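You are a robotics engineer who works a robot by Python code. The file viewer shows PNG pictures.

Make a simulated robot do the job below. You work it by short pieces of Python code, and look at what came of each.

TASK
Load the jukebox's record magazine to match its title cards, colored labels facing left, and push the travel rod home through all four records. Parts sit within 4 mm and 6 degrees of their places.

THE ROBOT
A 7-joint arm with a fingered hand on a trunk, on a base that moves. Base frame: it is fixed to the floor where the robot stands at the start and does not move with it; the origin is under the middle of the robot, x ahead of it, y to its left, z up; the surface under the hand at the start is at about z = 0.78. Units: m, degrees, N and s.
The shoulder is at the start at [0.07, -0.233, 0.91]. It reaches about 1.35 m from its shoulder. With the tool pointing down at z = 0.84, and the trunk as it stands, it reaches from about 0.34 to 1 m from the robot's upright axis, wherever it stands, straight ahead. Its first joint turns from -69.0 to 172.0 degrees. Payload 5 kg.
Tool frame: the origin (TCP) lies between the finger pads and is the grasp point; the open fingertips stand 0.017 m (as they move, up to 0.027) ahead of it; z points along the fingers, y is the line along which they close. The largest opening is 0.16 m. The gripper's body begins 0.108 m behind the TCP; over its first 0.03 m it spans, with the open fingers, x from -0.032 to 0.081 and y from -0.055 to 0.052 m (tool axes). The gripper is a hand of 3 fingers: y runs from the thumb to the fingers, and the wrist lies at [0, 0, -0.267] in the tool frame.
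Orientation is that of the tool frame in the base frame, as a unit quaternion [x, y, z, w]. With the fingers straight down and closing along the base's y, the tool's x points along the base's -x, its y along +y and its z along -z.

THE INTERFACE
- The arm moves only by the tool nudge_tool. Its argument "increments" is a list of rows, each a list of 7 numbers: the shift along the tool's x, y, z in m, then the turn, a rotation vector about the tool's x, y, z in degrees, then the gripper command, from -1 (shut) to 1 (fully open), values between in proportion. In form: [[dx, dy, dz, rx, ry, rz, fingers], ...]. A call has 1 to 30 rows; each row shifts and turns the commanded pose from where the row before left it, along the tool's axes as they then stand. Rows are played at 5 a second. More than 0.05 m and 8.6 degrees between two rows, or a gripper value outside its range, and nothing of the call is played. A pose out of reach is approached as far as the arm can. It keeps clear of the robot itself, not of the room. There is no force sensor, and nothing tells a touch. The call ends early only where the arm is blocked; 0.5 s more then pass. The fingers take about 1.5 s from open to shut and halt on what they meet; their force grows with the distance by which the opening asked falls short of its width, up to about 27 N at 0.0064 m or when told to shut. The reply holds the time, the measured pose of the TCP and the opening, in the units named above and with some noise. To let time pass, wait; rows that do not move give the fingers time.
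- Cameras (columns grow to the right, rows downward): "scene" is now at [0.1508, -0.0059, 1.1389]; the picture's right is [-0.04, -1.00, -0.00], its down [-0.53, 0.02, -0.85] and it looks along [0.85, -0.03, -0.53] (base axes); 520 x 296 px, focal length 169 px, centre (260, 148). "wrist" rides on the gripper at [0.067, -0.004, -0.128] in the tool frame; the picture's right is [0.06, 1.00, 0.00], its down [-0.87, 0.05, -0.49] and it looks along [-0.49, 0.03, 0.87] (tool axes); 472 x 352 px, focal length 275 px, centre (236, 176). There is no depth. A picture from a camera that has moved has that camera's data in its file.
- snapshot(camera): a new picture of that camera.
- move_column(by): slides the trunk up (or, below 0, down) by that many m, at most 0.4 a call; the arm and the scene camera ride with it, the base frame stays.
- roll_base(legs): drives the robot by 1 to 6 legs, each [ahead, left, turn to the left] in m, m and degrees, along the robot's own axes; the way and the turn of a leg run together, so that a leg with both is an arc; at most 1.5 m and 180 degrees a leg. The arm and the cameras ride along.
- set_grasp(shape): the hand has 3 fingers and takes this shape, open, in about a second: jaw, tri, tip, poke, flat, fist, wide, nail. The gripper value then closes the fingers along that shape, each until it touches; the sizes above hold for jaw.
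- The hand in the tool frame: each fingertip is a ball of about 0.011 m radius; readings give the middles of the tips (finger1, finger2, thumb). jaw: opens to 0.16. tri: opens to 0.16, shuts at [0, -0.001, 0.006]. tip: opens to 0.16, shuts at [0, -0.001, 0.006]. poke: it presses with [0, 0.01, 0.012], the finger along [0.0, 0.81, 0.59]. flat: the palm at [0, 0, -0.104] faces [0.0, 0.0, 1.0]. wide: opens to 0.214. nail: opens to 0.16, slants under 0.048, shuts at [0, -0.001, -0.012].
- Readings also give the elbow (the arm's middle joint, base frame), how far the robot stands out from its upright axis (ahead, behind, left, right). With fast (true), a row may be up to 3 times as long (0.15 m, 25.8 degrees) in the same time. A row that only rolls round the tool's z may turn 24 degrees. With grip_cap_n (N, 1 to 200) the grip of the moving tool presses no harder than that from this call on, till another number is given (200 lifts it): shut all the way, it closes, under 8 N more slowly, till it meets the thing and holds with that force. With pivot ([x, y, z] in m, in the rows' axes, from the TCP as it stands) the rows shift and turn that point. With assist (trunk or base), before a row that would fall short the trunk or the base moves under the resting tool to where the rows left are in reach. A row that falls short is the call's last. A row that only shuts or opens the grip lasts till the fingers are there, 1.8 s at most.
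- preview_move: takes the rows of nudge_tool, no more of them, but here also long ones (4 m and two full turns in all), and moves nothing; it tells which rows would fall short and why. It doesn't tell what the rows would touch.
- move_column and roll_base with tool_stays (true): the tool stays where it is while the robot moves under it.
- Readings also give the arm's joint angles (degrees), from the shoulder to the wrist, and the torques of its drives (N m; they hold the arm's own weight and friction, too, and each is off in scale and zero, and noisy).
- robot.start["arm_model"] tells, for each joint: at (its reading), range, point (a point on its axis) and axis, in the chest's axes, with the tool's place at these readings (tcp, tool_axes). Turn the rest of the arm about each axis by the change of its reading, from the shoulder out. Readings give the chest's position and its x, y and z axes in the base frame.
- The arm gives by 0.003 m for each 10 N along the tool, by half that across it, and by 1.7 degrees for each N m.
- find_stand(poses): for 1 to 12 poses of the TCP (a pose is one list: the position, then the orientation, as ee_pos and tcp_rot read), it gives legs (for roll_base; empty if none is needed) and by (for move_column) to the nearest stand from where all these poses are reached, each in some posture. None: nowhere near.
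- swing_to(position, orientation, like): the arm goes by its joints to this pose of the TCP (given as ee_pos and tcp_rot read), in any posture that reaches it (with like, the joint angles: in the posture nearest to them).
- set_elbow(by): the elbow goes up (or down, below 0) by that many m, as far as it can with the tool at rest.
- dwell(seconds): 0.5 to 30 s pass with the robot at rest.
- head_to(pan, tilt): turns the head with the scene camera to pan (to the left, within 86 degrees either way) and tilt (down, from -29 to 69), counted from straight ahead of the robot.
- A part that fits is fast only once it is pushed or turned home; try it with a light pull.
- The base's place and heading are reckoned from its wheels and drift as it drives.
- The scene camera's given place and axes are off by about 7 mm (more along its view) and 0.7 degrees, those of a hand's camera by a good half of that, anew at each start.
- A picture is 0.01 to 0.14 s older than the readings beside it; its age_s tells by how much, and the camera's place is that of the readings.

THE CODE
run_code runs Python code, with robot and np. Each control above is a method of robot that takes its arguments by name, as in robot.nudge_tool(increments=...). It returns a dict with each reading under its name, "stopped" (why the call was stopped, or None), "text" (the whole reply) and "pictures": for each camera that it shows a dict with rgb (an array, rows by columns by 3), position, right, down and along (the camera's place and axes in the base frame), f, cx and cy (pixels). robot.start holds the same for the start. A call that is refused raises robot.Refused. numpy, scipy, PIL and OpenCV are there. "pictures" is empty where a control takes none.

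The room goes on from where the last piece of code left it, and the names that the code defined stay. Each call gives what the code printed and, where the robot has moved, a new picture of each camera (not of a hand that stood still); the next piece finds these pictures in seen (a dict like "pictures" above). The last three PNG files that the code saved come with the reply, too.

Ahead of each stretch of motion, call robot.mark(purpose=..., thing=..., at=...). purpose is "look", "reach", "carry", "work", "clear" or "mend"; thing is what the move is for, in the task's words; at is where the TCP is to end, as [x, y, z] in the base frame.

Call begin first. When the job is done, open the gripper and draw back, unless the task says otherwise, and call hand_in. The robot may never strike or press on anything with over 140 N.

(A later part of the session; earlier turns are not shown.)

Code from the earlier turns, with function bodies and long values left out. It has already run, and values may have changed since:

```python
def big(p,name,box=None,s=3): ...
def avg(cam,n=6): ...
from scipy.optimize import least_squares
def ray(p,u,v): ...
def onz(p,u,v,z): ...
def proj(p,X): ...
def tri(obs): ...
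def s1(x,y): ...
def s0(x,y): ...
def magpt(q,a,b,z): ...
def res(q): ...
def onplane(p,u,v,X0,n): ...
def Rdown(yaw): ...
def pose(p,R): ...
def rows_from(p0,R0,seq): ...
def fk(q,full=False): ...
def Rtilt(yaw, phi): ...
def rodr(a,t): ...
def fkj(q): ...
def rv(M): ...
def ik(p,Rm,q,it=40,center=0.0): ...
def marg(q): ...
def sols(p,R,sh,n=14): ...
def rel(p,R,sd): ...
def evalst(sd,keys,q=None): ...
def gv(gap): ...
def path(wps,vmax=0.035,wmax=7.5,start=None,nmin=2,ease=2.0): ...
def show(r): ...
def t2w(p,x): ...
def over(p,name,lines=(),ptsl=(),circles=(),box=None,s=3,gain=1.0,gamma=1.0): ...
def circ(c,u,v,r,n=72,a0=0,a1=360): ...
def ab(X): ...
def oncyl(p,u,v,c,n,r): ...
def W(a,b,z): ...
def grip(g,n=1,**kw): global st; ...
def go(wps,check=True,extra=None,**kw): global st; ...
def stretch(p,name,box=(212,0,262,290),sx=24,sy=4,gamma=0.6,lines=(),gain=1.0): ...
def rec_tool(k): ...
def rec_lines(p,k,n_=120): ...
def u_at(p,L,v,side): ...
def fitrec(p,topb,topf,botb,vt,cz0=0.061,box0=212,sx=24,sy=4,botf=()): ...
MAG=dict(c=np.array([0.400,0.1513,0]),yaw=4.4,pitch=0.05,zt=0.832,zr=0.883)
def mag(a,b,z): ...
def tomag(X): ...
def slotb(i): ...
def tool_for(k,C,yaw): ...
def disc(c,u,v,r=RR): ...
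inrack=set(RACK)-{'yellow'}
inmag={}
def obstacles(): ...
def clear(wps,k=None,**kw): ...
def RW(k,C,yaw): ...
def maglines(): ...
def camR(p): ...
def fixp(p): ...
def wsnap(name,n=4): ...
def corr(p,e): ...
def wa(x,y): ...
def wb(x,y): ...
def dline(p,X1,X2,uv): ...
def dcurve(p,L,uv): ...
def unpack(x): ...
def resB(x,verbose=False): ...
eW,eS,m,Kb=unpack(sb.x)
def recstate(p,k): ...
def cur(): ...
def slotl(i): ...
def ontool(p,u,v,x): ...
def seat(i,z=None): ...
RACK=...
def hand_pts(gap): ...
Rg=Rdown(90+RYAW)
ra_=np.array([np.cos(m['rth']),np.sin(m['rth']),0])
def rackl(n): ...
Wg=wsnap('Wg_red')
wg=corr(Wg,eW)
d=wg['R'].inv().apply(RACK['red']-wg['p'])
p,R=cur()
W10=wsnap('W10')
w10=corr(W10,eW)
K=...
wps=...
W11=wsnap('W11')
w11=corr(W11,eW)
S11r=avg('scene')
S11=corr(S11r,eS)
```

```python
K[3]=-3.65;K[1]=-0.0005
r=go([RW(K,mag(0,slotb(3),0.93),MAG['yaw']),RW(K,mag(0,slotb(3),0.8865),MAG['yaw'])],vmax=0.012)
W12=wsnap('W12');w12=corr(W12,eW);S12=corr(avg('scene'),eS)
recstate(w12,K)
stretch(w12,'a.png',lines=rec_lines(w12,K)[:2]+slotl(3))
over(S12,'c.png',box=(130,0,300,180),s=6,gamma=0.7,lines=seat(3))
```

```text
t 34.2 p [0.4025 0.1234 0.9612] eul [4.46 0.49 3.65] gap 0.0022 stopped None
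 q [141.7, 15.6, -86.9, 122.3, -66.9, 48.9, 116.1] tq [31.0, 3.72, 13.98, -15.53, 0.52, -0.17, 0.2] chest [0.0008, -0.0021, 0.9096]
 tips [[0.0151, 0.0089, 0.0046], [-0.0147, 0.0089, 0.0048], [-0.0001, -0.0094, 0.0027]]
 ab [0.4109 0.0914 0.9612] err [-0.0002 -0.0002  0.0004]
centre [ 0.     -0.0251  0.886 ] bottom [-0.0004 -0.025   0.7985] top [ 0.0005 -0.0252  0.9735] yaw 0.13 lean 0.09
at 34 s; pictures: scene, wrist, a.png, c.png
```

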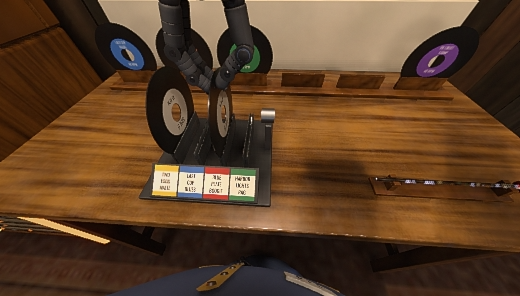

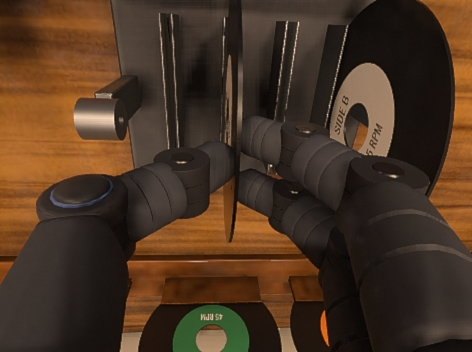

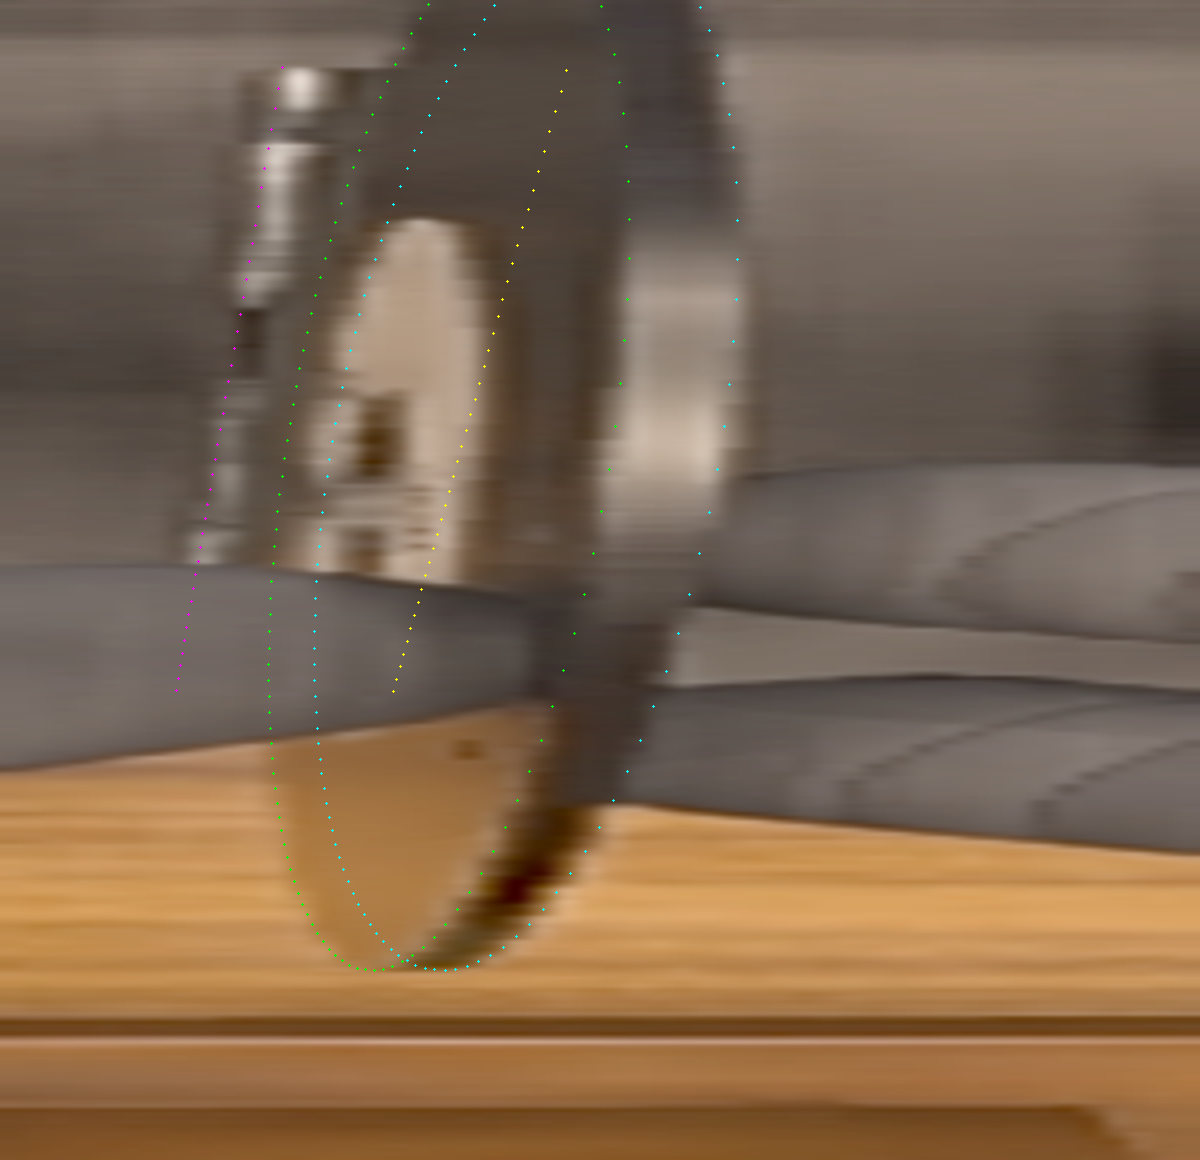

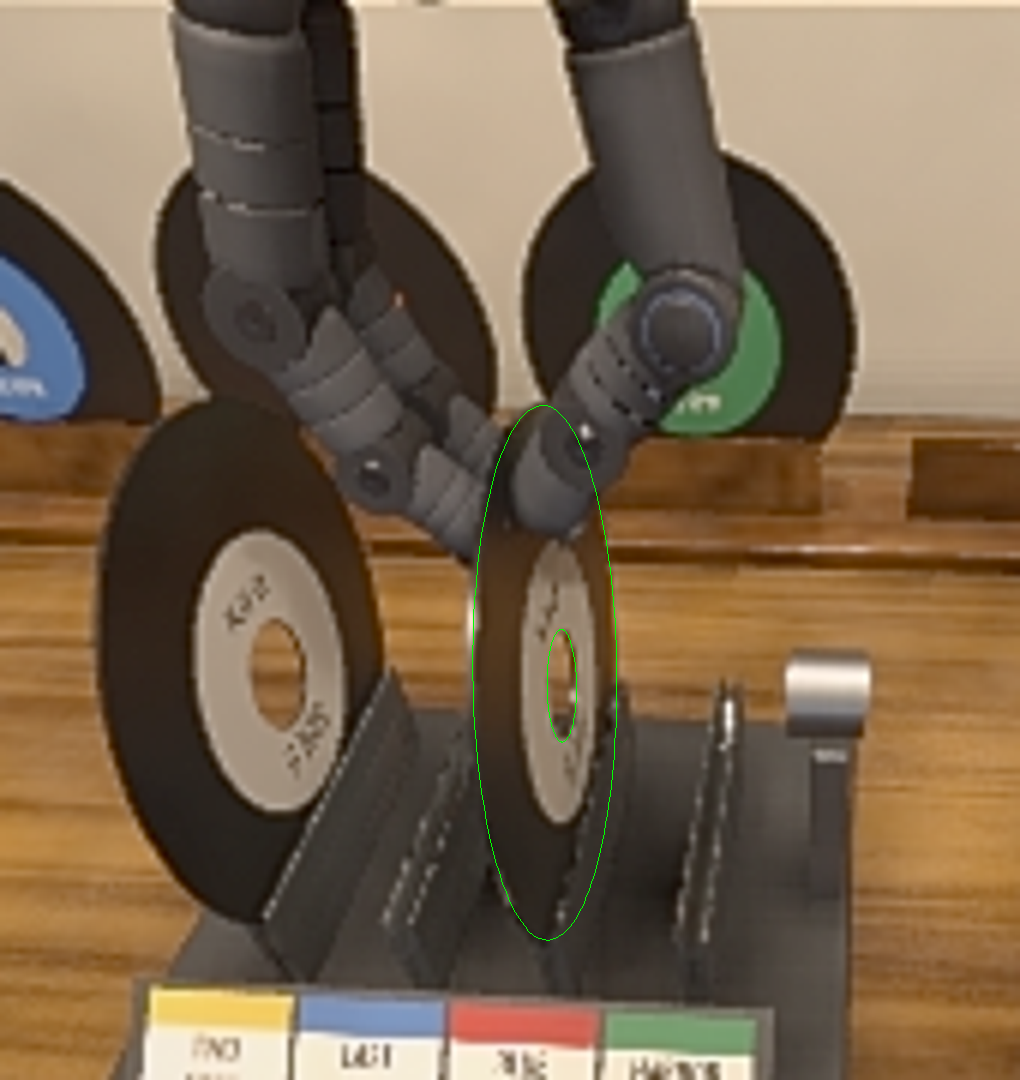

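```python
robot.mark(purpose="clear",thing="red record in slot 3",at=list(mag(0,slotb(3),1.01)))
r=grip(gv(0.016))
W13=wsnap('W13');w13=corr(W13,eW)
stretch(w13,'a.png',lines=seat(3)[:1]+slotl(3))
inmag[3]='red'
p,R=cur()
wps=[(p+[0,0,0.045],R,gv(0.016)),(np.array([0.52,0.13,1.035]),Rdown(42),gv(0.028)),(RACK['green']+[-0.02,0.0,0.14],Rdown(91),gv(0.03)),(RACK['green']+[0,0,0.12],Rg,gv(0.03))]
clear(wps)
robot.mark(purpose="reach",thing="green record (Harbor Lights Rag)",at=list(RACK['green']+[0,0,0.0755]))
r=go(wps)
W14=wsnap('W14');w14=corr(W14,eW);S14=corr(avg('scene'),eS)
stretch(w14,'b.png',lines=rackl('green'))
over(S14,'c.png',box=(130,10,300,180),s=6,gamma=0.7,lines=seat(1)+seat(3)+rackl('green')[:1])
```

```text
t 35.2 p [0.4025 0.1234 0.9615] eul [4.46 0.49 3.65] gap 0.015 stopped None
 q [141.7, 15.6, -86.9, 122.3, -66.9, 48.9, 116.1] tq [30.23, 2.15, 14.06, -15.49, 0.51, -0.06, 0.06] chest [0.0008, -0.0021, 0.9096]
 tips [[0.0147, 0.0165, 0.0059], [-0.0153, 0.0177, 0.006], [-0.0001, -0.0174, 0.0041]]
rows 16 {('hand', 'slot3'): (np.float64(0.007), 0), ('hand', 'green'): (np.float64(0.025), 15)}
t 38.9 p [0.6829 0.135  1.0104] eul [94.3  -0.23  0.25] gap 0.0298 stopped None
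 q [151.6, 0.5, -124.9, 88.7, -57.6, 61.9, -7.3] tq [38.48, 8.6, 9.6, -18.41, 0.32, 0.17, -0.01] chest [0.0034, -0.0018, 0.9103]
 tips [[0.0148, 0.0253, 0.0063], [-0.0156, 0.025, 0.0067], [0.001, -0.0275, 0.0034]]
 ab [0.6914 0.081  1.0104] err [-0.0009 -0.0002  0.0032]
at 39 s; pictures: scene, wrist, a.png, b.png, c.png
```

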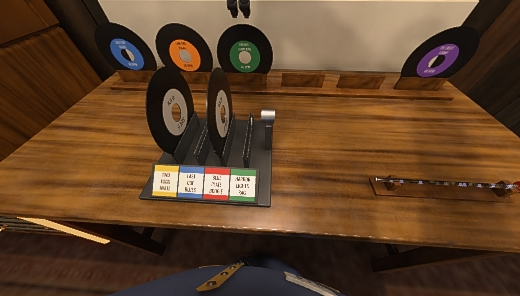

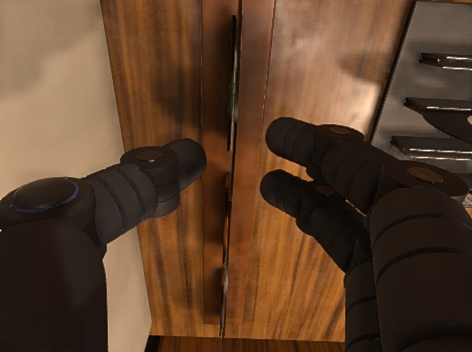

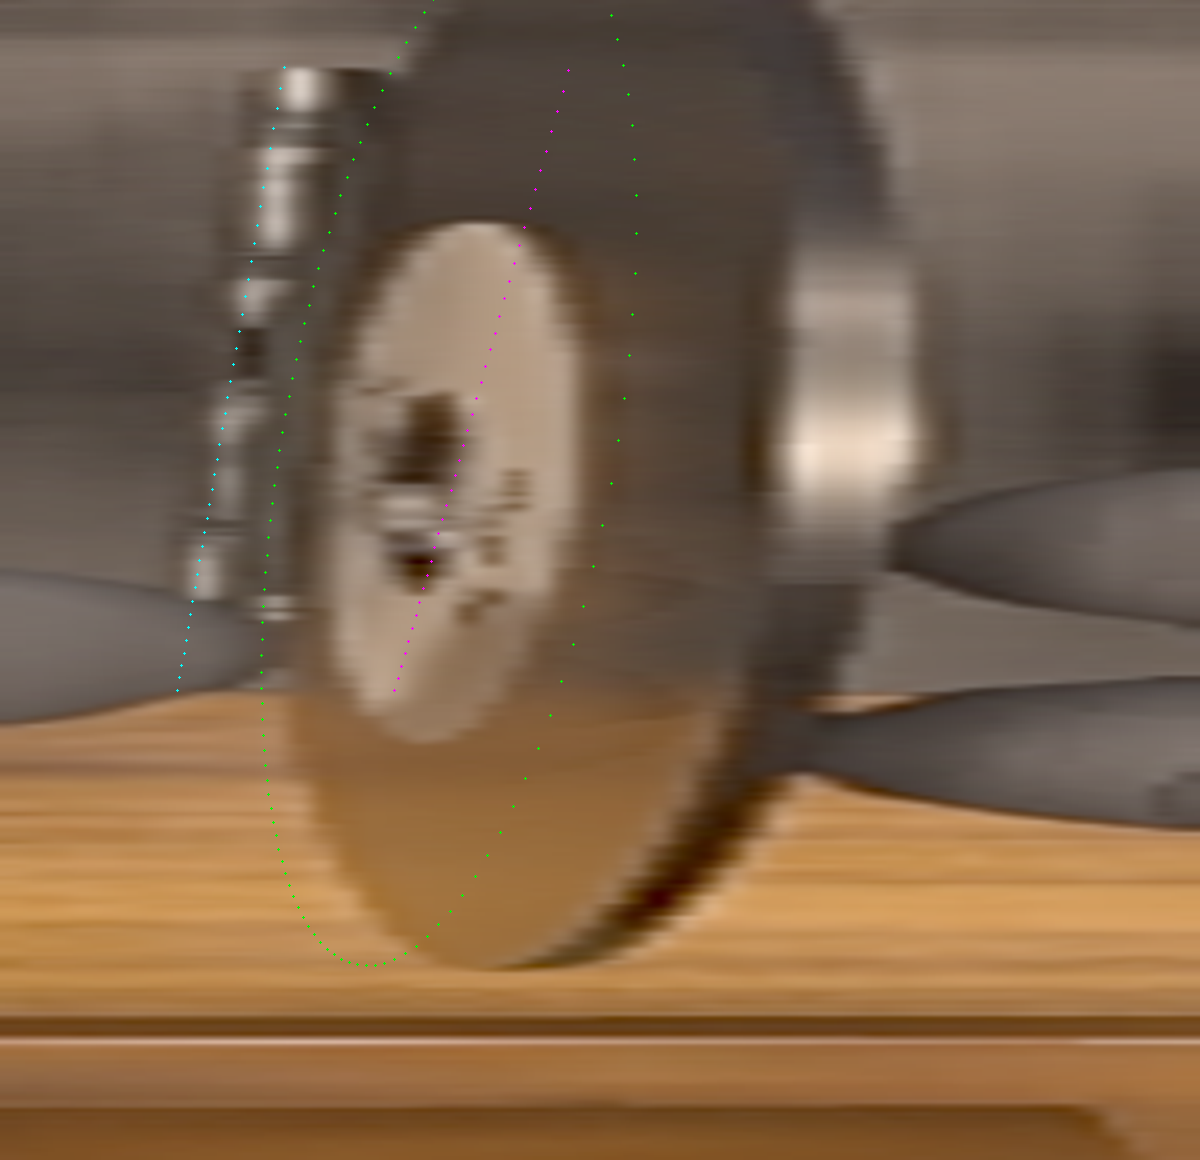

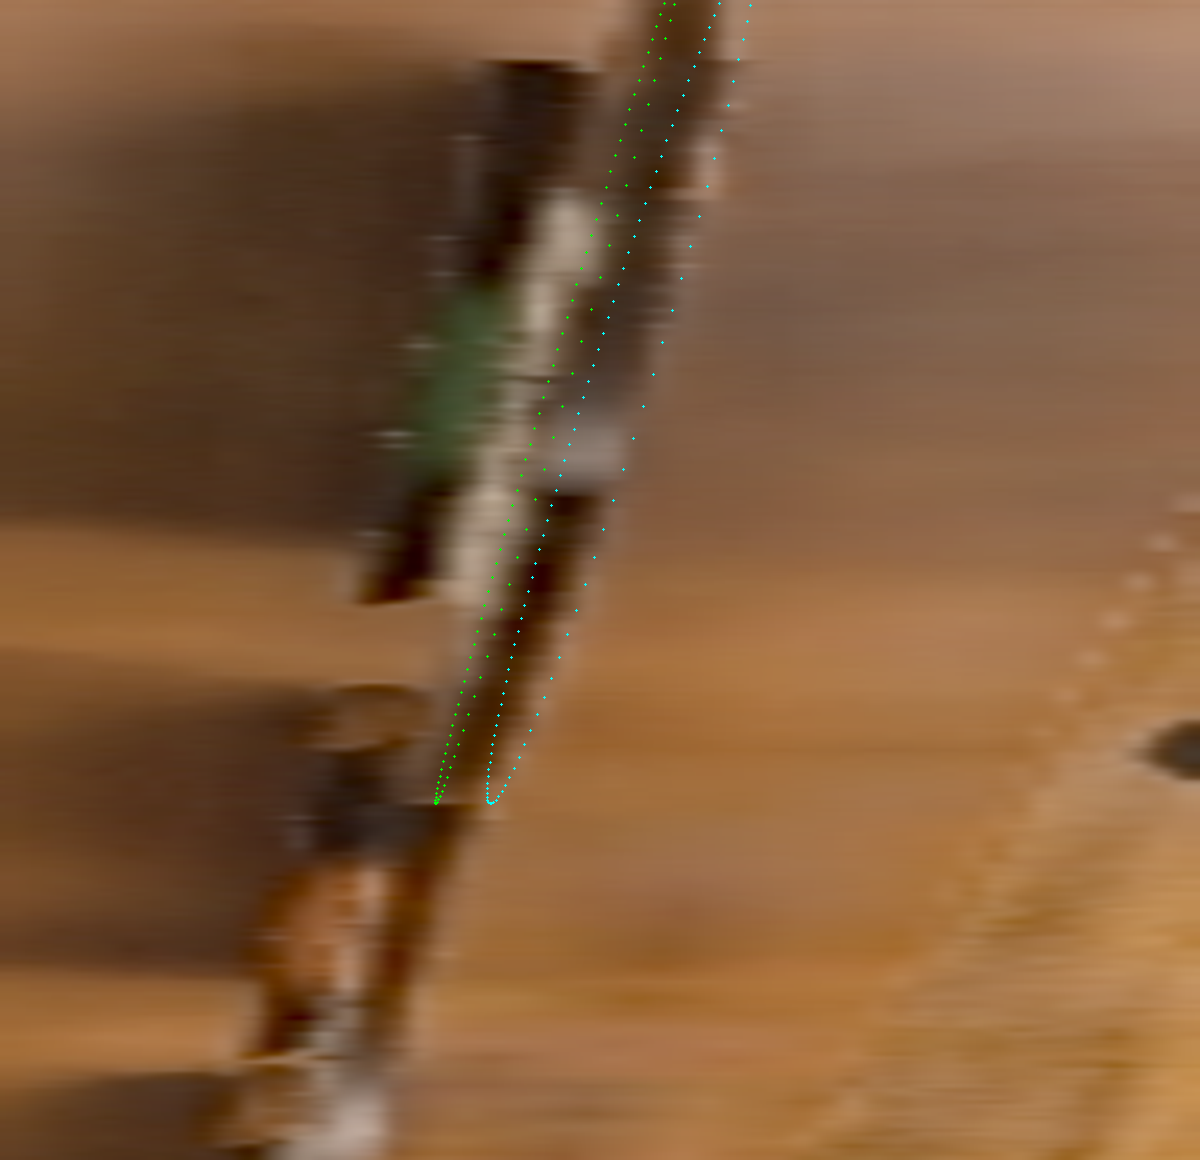

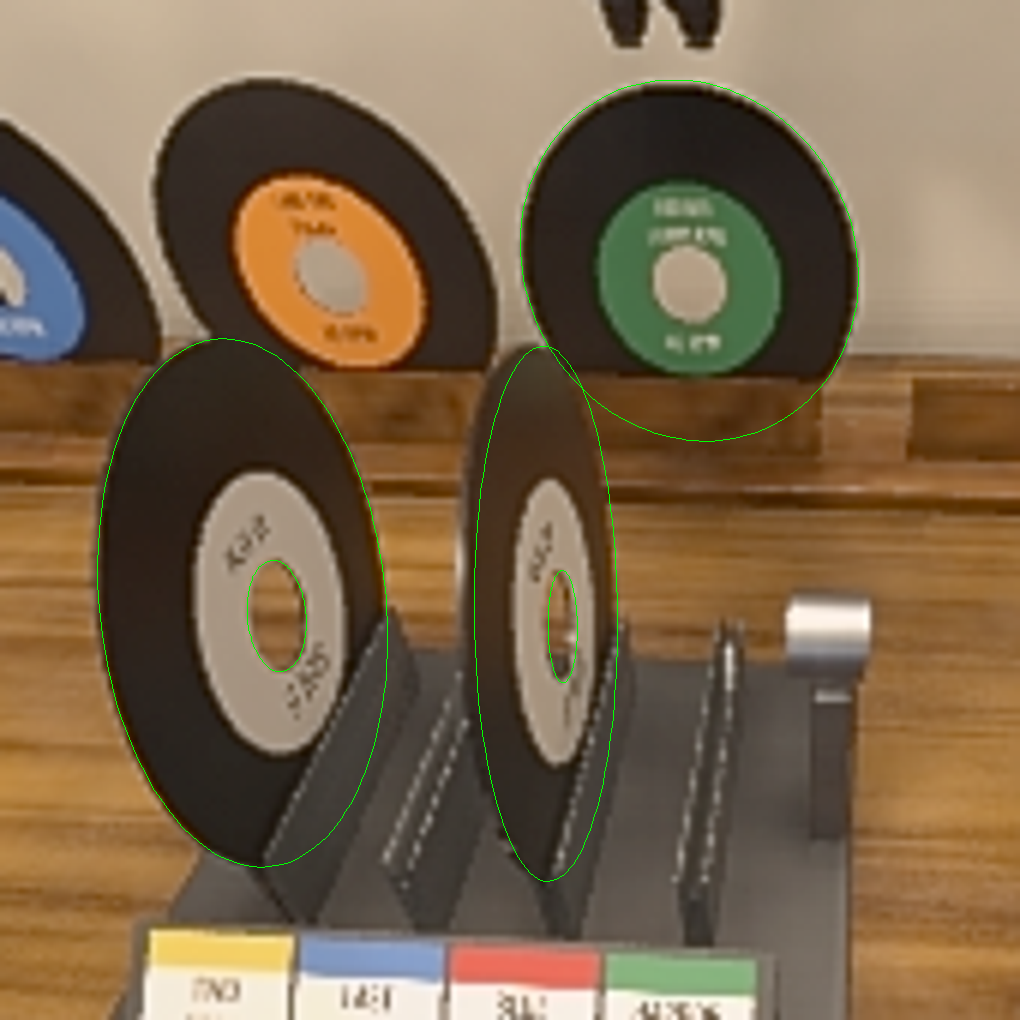

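```python
r=go([(RACK['green']+ra_*0.0003+[0,0,0.0755],Rg,gv(0.022))],vmax=0.02)
Wg=wsnap('Wg_green');wg=corr(Wg,eW)
d=wg['R'].inv().apply(RACK['green']-wg['p']);print('record centre in tool',d)
assert abs(d[1])<0.003
r=grip(-1,grip_cap_n=15)
inrack.discard('green')
robot.mark(purpose="carry",thing="green record to slot 4 (Harbor Lights Rag)",at=list(mag(0,slotb(4),0.961)))
p,R=cur()
r=go([(p+[0,0,0.062],Rg,-1)],vmax=0.02)
W15=wsnap('W15');w15=corr(W15,eW)
K=np.array([d[0],-0.0005,d[2],-3.2,0.0])
stretch(w15,'a.png',lines=rec_lines(w15,K)[:2])
```

```text
t 40.3 p [0.6832 0.1352 0.9612] eul [94.3   0.17  0.16] gap 0.0216 stopped None
 q [148.7, 1.4, -124.1, 92.0, -55.4, 57.6, -3.6] tq [40.14, 7.98, 10.83, -16.72, 0.22, 0.01, 0.02] chest [0.0034, -0.0017, 0.9101]
 tips [[0.0151, 0.0232, 0.0074], [-0.0148, 0.0219, 0.0062], [-0.0004, -0.0234, 0.0047]]
 ab [0.6917 0.0812 0.9612] err [-0.0009 -0.     -0.0015]
record centre in tool [0.0001 0.     0.0742]
t 41.6 p [0.6832 0.1351 0.9612] eul [94.37  0.33  0.15] gap 0.0 stopped None
 q [148.7, 1.4, -124.1, 92.0, -55.4, 57.6, -3.7] tq [39.14, 8.34, 10.92, -17.02, 0.35, 0.03, 0.17] chest [0.0035, -0.0017, 0.9101]
 tips [[0.0148, 0.0085, 0.0061], [-0.0148, 0.0086, 0.0059], [-0.0001, -0.0111, 0.0043]]
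t 43.2 p [0.6835 0.1352 1.0259] eul [94.13 -0.33 -0.15] gap 0.0 stopped None
 q [152.9, -0.6, -126.2, 87.1, -57.8, 64.0, -8.6] tq [37.82, 9.79, 9.07, -17.28, 0.25, -0.1, 0.06] chest [0.0032, -0.0016, 0.9101]
 tips [[0.0148, 0.0085, 0.0061], [-0.0148, 0.0086, 0.0059], [-0.0001, -0.0111, 0.0043]]
 ab [0.692  0.0812 1.0259] err [-0.0005  0.0001  0.0023]
at 43 s; pictures: scene, wrist, a.png
```

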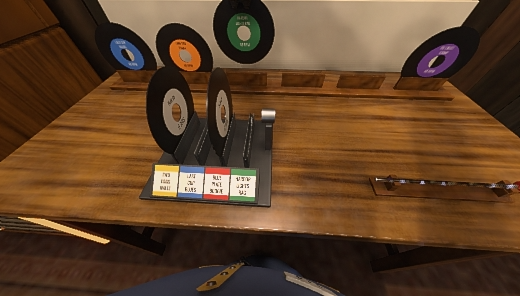

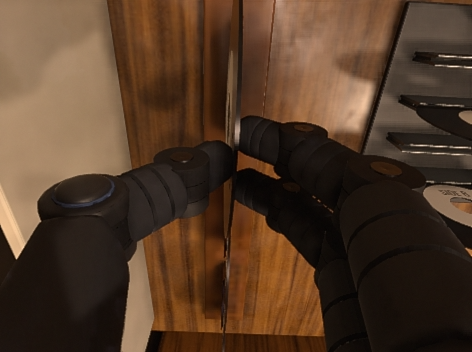

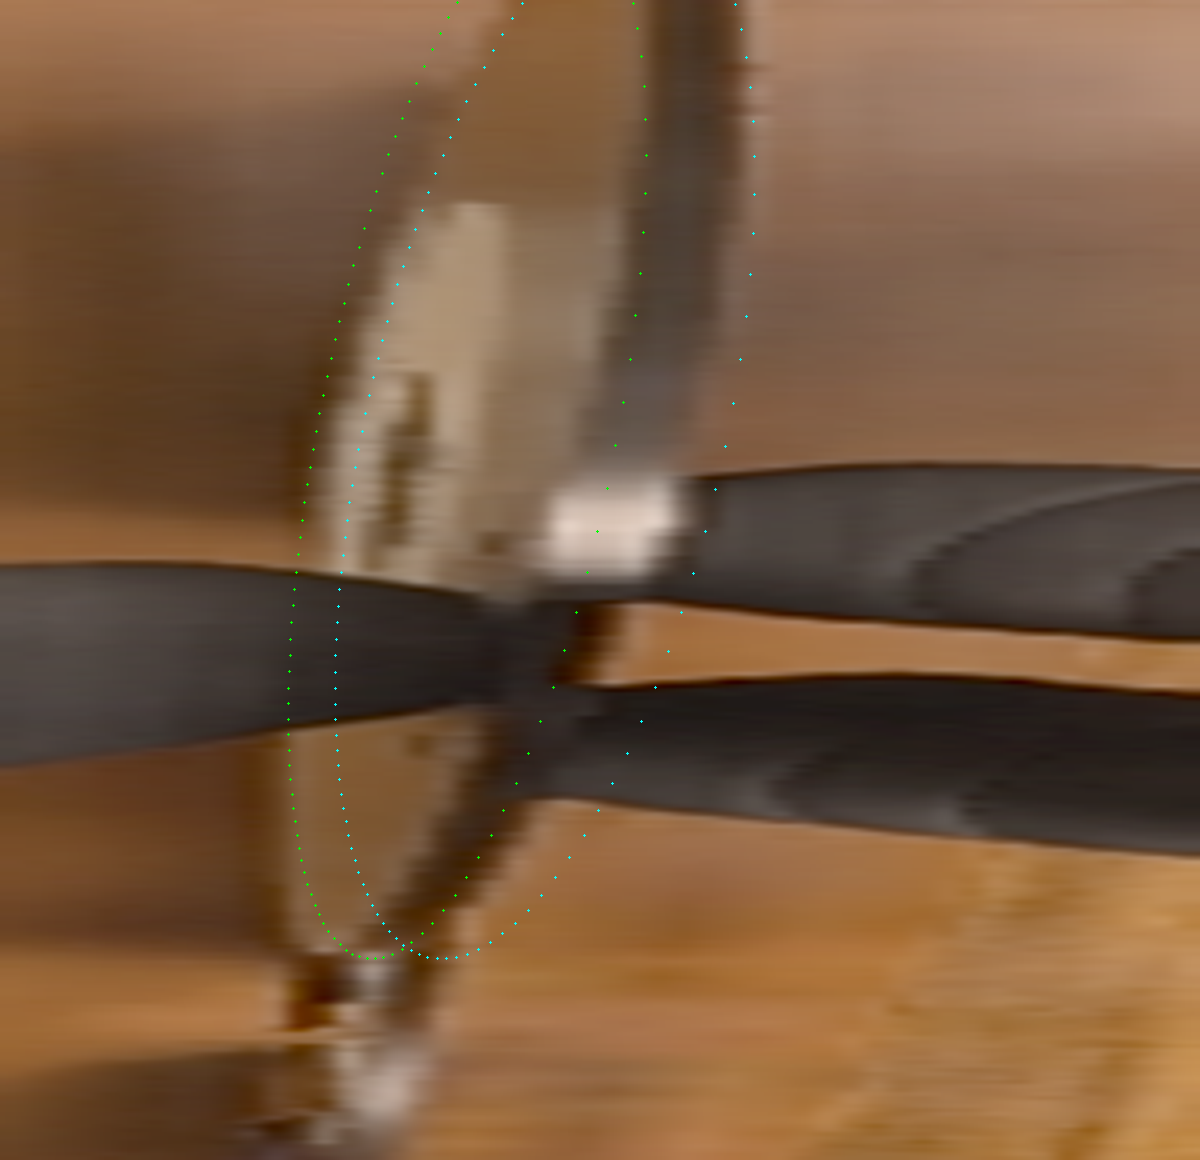

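```python
K=fitrec(w15,[(648,60),(628,200),(590,400),(548,520),(470,760),(420,870)],[(745,60),(735,200),(695,400),(615,650),(535,820),(480,900)],[(485,40),(440,140),(385,270),(345,400),(322,520),(285,780)],955,cz0=0.0742)
K2=K.copy();K2[3]-=0.3
wps=[RW(K2,[0.635,0.10,0.965],62),RW(K2,mag(0.16,slotb(4)-0.006,0.968),18),RW(K2,mag(0.08,slotb(4)-0.002,0.962),MAG['yaw']+1),RW(K2,mag(0,slotb(4),0.946),MAG['yaw'])]
clear(wps,K2)
print(robot.preview_move(increments=path(wps)[1])['text'])
```

```text
rec [ 0.0006 -0.0013  0.0743 -2.4185  0.5291] [-0.3 -0.  -0.1  0.3 -0.  -0.3  0.1  0.1  0.1  0.1  0.   0.  -0.2 -0.1  0.2  0.2 -0.  -0.1  0.1  0. ]
rows 17 {('rec', 'orange'): (np.float64(0.03), 0), ('rec', 'stands'): (np.float64(0.029), 0), ('rec', 'rings'): (np.float64(0.027), 13), ('rec', 'walls'): (np.float64(0.027), 16)}
every row is in reach
fingertips at the last pose, as now bent (base frame): [[0.394, 0.079, 1.014], [0.424, 0.082, 1.014], [0.411, 0.062, 1.016]]
at 43 s; pictures: scene, wrist
```

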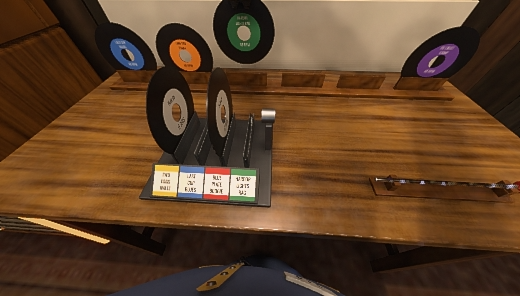

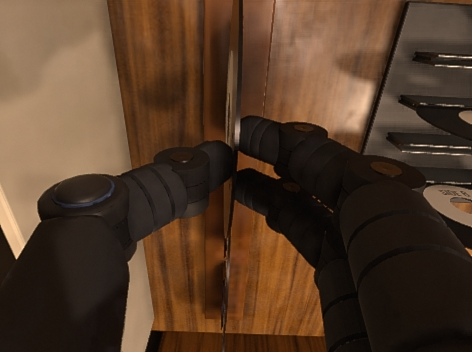

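```python
r=go(wps)
W16=wsnap('W16');w16=corr(W16,eW);S16r=avg('scene');S16=corr(S16r,eS)
K=K2
recstate(w16,K);print(slotb(4))
stretch(w16,'a.png',lines=rec_lines(w16,K)[:2]+slotl(4))
over(w16,'b.png',gamma=0.7,lines=maglines())
```

```text
t 47.0 p [0.4085 0.0718 1.0194] eul [5.27 0.13 2.75] gap 0.0 stopped None
 q [148.7, 20.4, -90.5, 120.4, -69.3, 56.3, 106.9] tq [26.92, -0.71, 12.67, -16.06, 0.55, 0.04, 0.06] chest [0.0026, -0.0031, 0.9091]
 tips [[0.0148, 0.0085, 0.0061], [-0.0148, 0.0086, 0.0059], [-0.0001, -0.0111, 0.0043]]
 ab [0.4129 0.0395 1.0194] err [-0.0012 -0.0026 -0.001 ]
centre [ 0.0001 -0.0791  0.9444] bottom [-0.0001 -0.0791  0.8569] top [ 0.0002 -0.0792  1.0319] yaw 0.33 lean 0.04
-0.07567326807711638
at 47 s; pictures: scene, wrist, a.png, b.png
```

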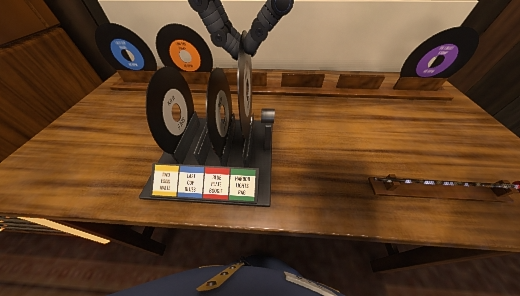

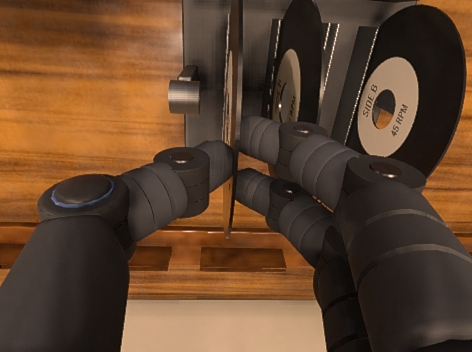

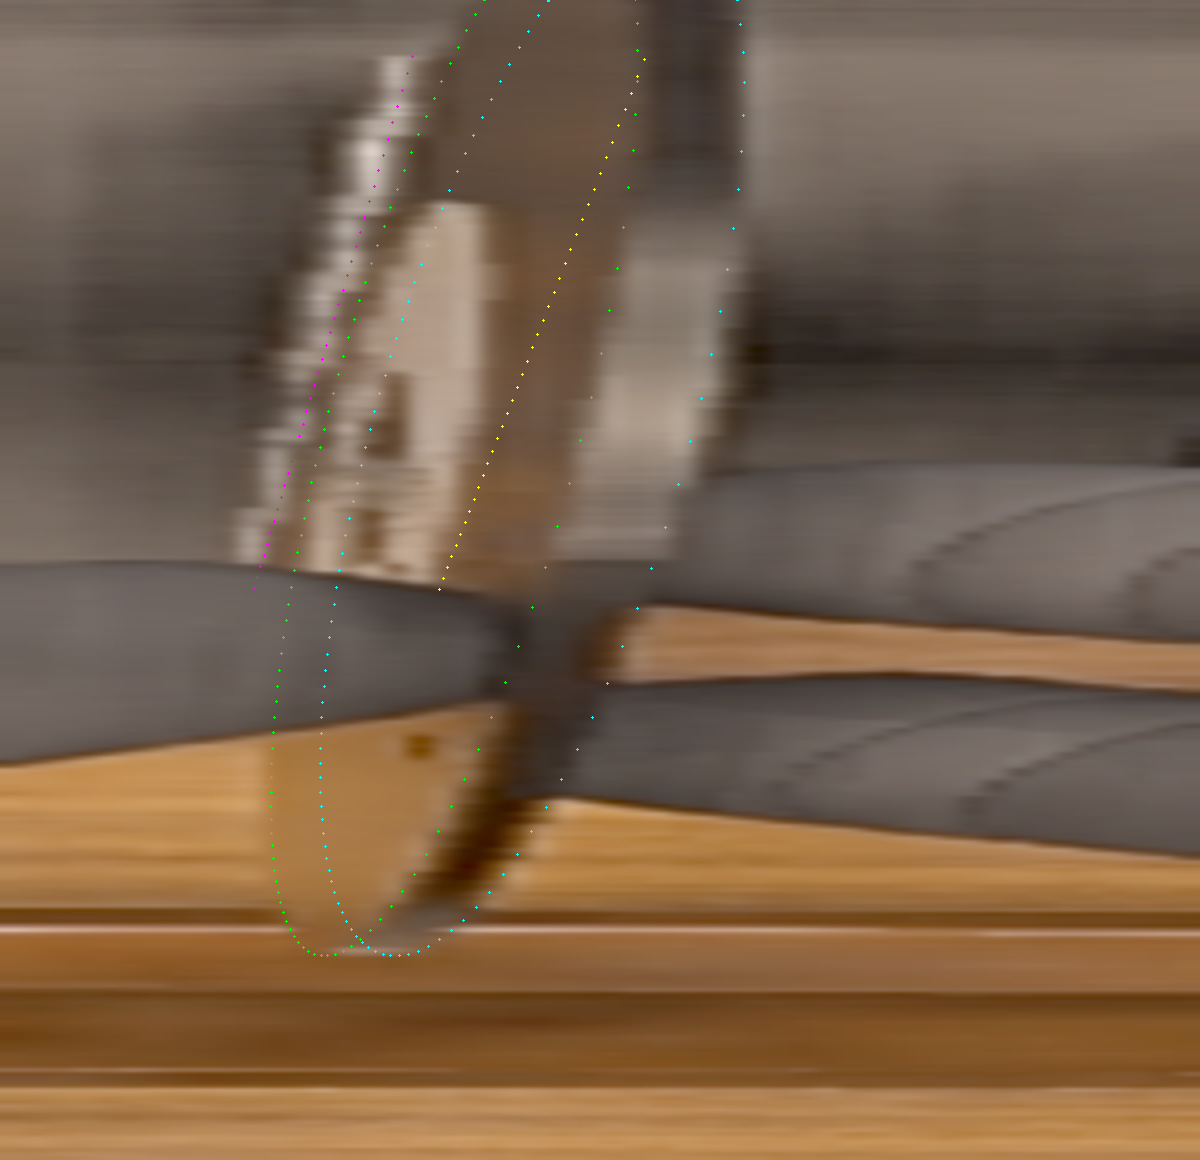

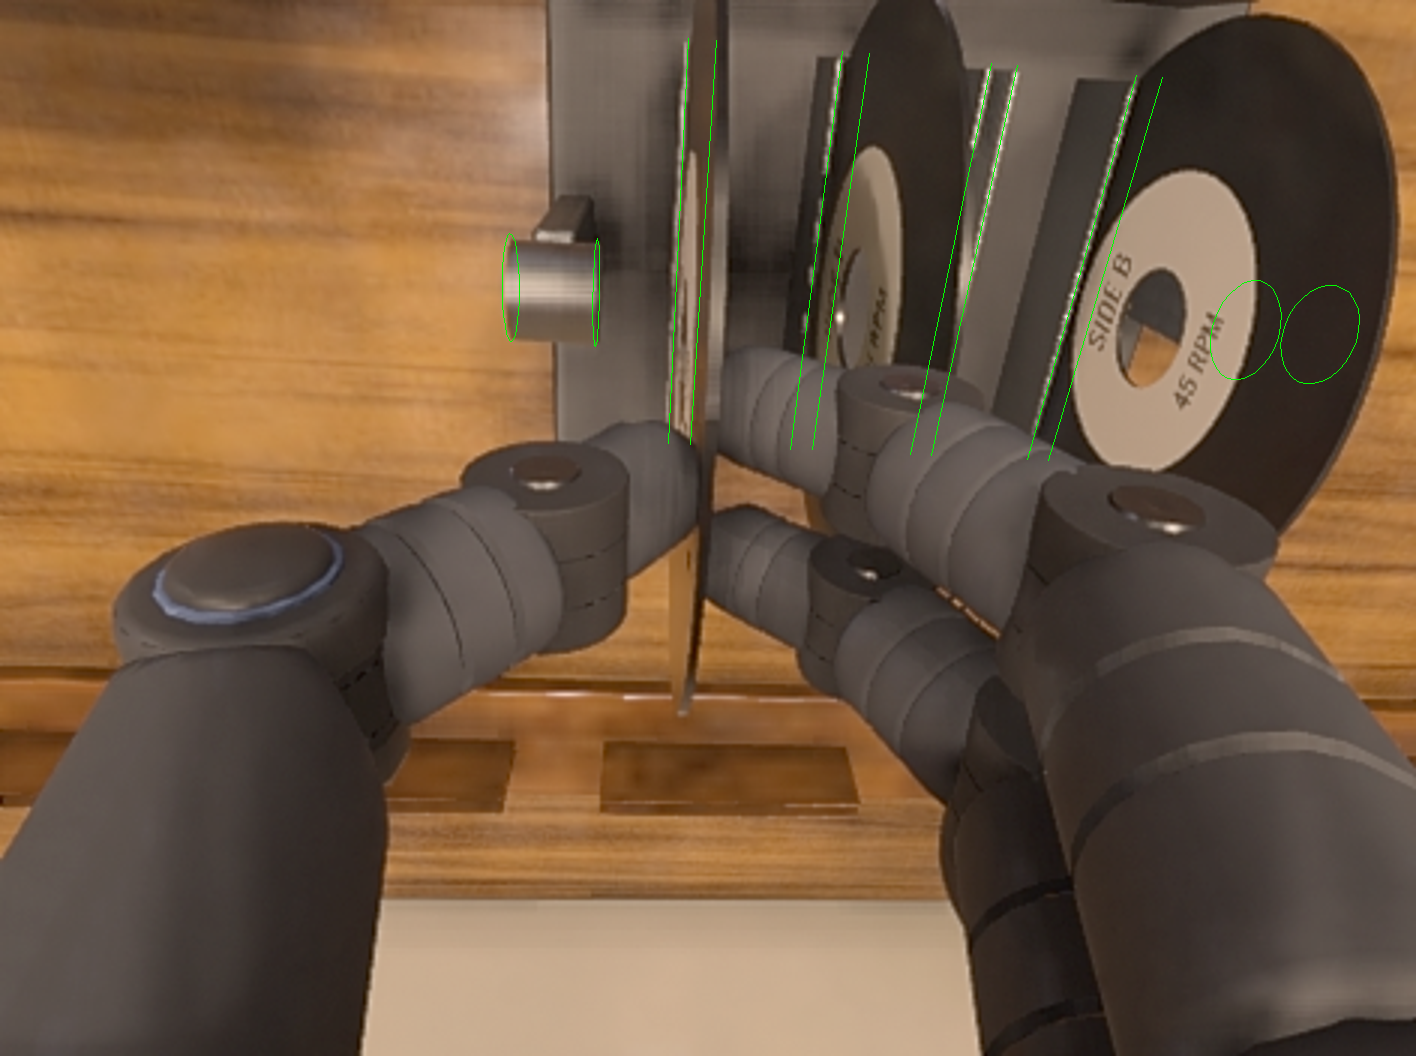

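```python
K[3]=-2.9;K[1]=-0.0011
r=go([RW(K,mag(0,slotb(4)-0.0006,0.934),MAG['yaw']),RW(K,mag(0,slotb(4)-0.0006,0.92),MAG['yaw']),RW(K,mag(0,slotb(4)-0.0006,0.8865),MAG['yaw'])],vmax=0.011)
W17=wsnap('W17');w17=corr(W17,eW);S17=corr(avg('scene'),eS)
recstate(w17,K)
stretch(w17,'a.png',lines=rec_lines(w17,K)[:2]+slotl(4))
over(S17,'c.png',box=(130,0,300,180),s=6,gamma=0.7,lines=seat(4))
```

```text
t 48.9 p [0.4097 0.0749 0.9639] eul [4.92 0.35 2.85] gap 0.0 stopped None
 q [144.7, 20.2, -90.5, 124.9, -65.8, 51.0, 112.7] tq [27.36, -0.48, 11.56, -13.84, 0.29, -0.02, 0.18] chest [0.0026, -0.003, 0.9086]
 tips [[0.0148, 0.0085, 0.0061], [-0.0155, 0.0071, 0.0062], [0.0001, -0.0094, 0.0047]]
 ab [0.4143 0.0425 0.9639] err [-0.0001  0.0013  0.0031]
centre [-0.0004 -0.0741  0.8887] bottom [-0.0008 -0.0741  0.8012] top [ 0.0001 -0.0741  0.9762] yaw -0.1 lean 0.01
at 49 s; pictures: scene, wrist, a.png, c.png
```

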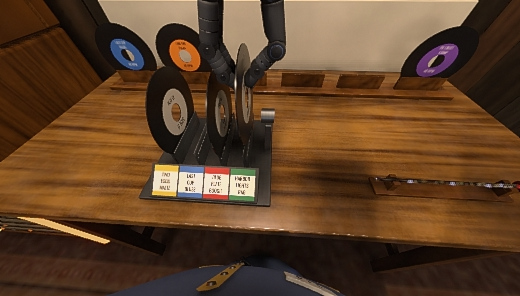

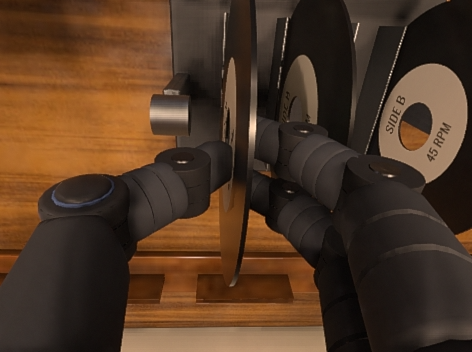

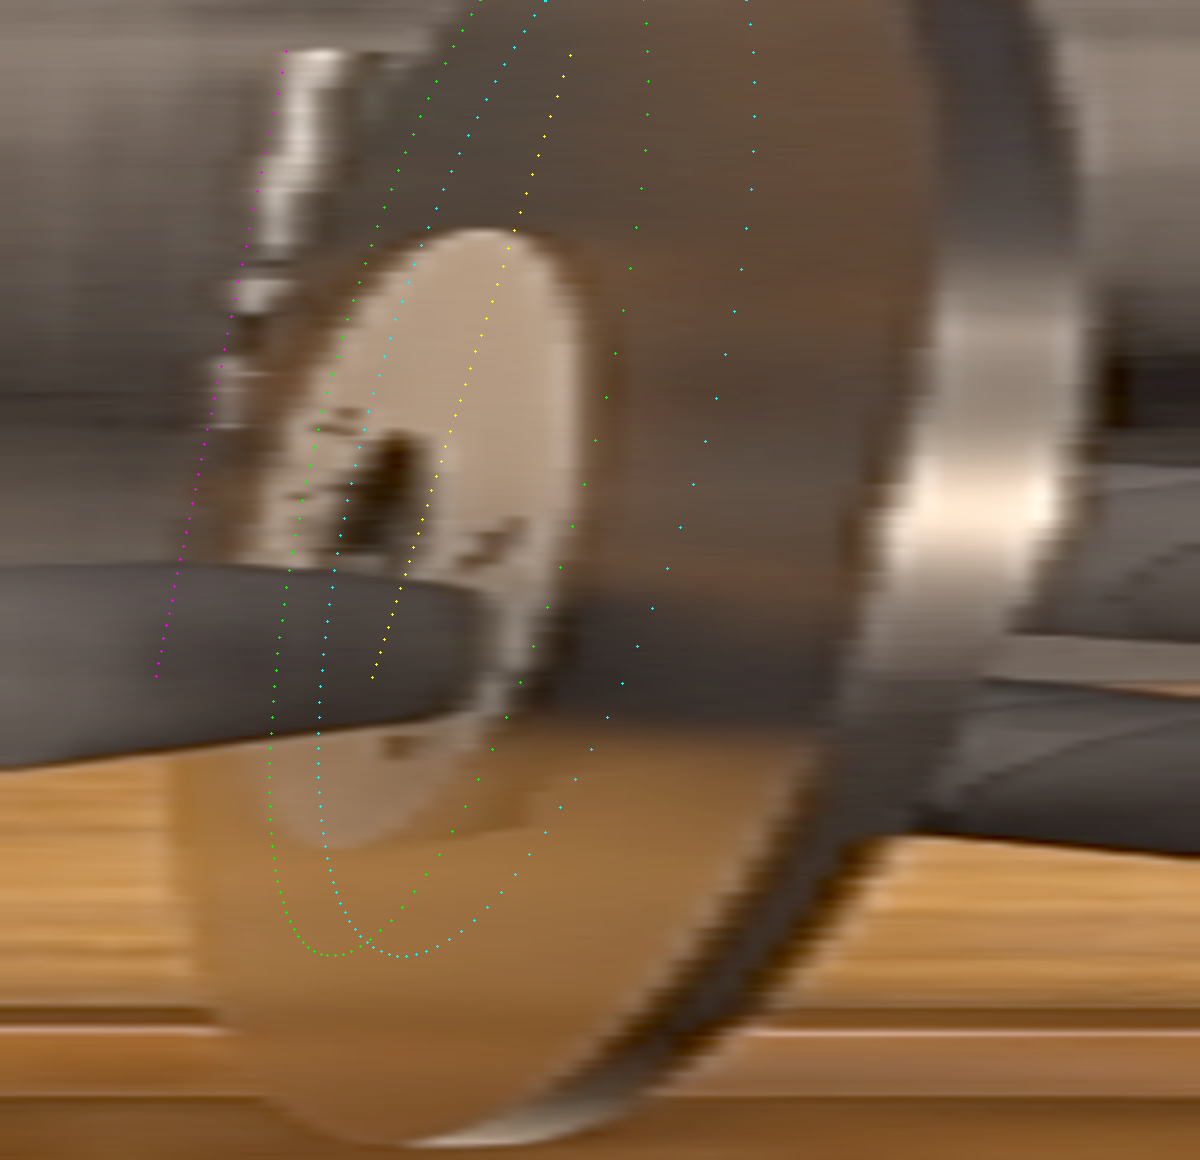

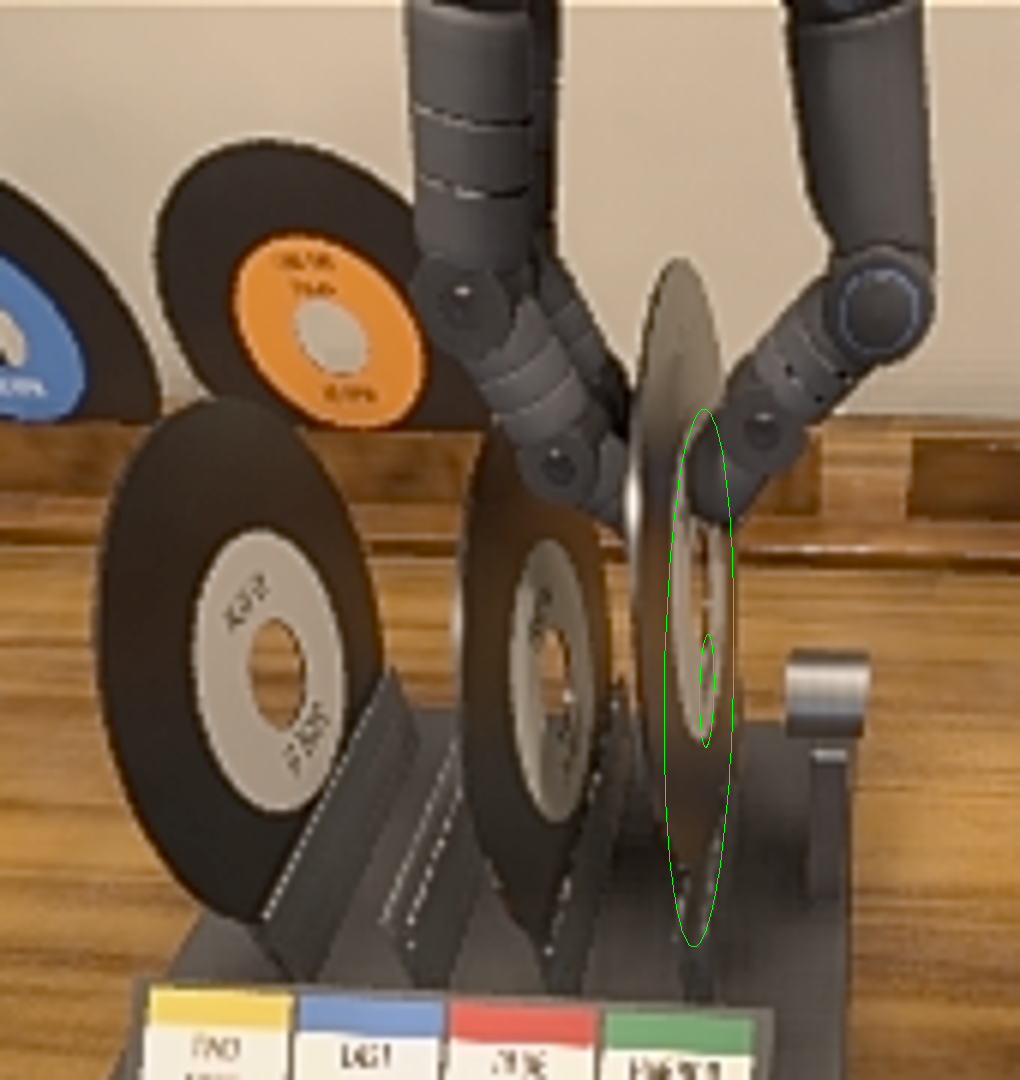

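```python
pk17=([(925,100),(938,300),(880,520),(820,740),(740,880),(640,1010)],[(1065,100),(1088,300),(1065,520),(985,680),(900,850),(790,1000)],[(450,20),(420,55),(340,180),(168,780),(178,900),(215,1020)],1146)
def fitrec2(p,pk,cz0,sig=0.002,extra=None):
    topb,topf,botb,vt=pk
    def res(k):
        L=rec_lines(p,k,240);o=[]
        for pk_,l,side in((topb,0,'top'),(topf,1,'top'),(botb,0,'bot')):
            for x,y in pk_: o.append(u_at(p,L[l],y/4,side)-(212+x/24))
        o.append(0.5*(proj(p,L[0])[:,1].max()-vt/4));o.append((k[2]-cz0)/sig)
        if extra: o+=extra(k)
        return np.array(o)
    s=least_squares(res,[0,0,cz0,-4,0],x_scale=[.001,.001,.001,1,1]);print('rec',s.x,s.fun.round(1));return s.x
def ex(k):
    L=rec_lines(w17,k,240);uv=proj(S17,L[0]);c,e1,e2,n=rec_tool(k);lab=proj(w17,t2w(w17,circ(c,e1,e2,0.0485,200)))
    return [(uv[:,1].min()-258/6)/0.7,(lab[:,1].min()-228/4)/2,(lab[:,1].max()-848/4)/2]
K=fitrec2(w17,pk17,0.042,0.01,ex)
recstate(w17,K);print(slotb(4))
stretch(w17,'a.png',lines=rec_lines(w17,K)[:2]+slotl(4))
over(S17,'c.png',box=(190,20,300,180),s=7,gamma=0.7,lines=rec_lines(w17,K)[:1])
```

```text
rec [-0.0003 -0.0014  0.0381 -4.8965  1.521 ] [ 0.1 -0.   0.8  0.   0.1  0.1  0.1 -0.2 -0.7  0.2 -0.1 -0.6 -0.  -0.  -0.2  0.1  0.1  0.1  0.  -0.4  0.7 -0.8  1.7]
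centre [ 0.0007 -0.0755  0.9249] bottom [ 0.0003 -0.0786  0.8375] top [ 0.0011 -0.0725  1.0124] yaw -1.08 lean -1.99
-0.07567326807711638
at 49 s; pictures: a.png, c.png
```

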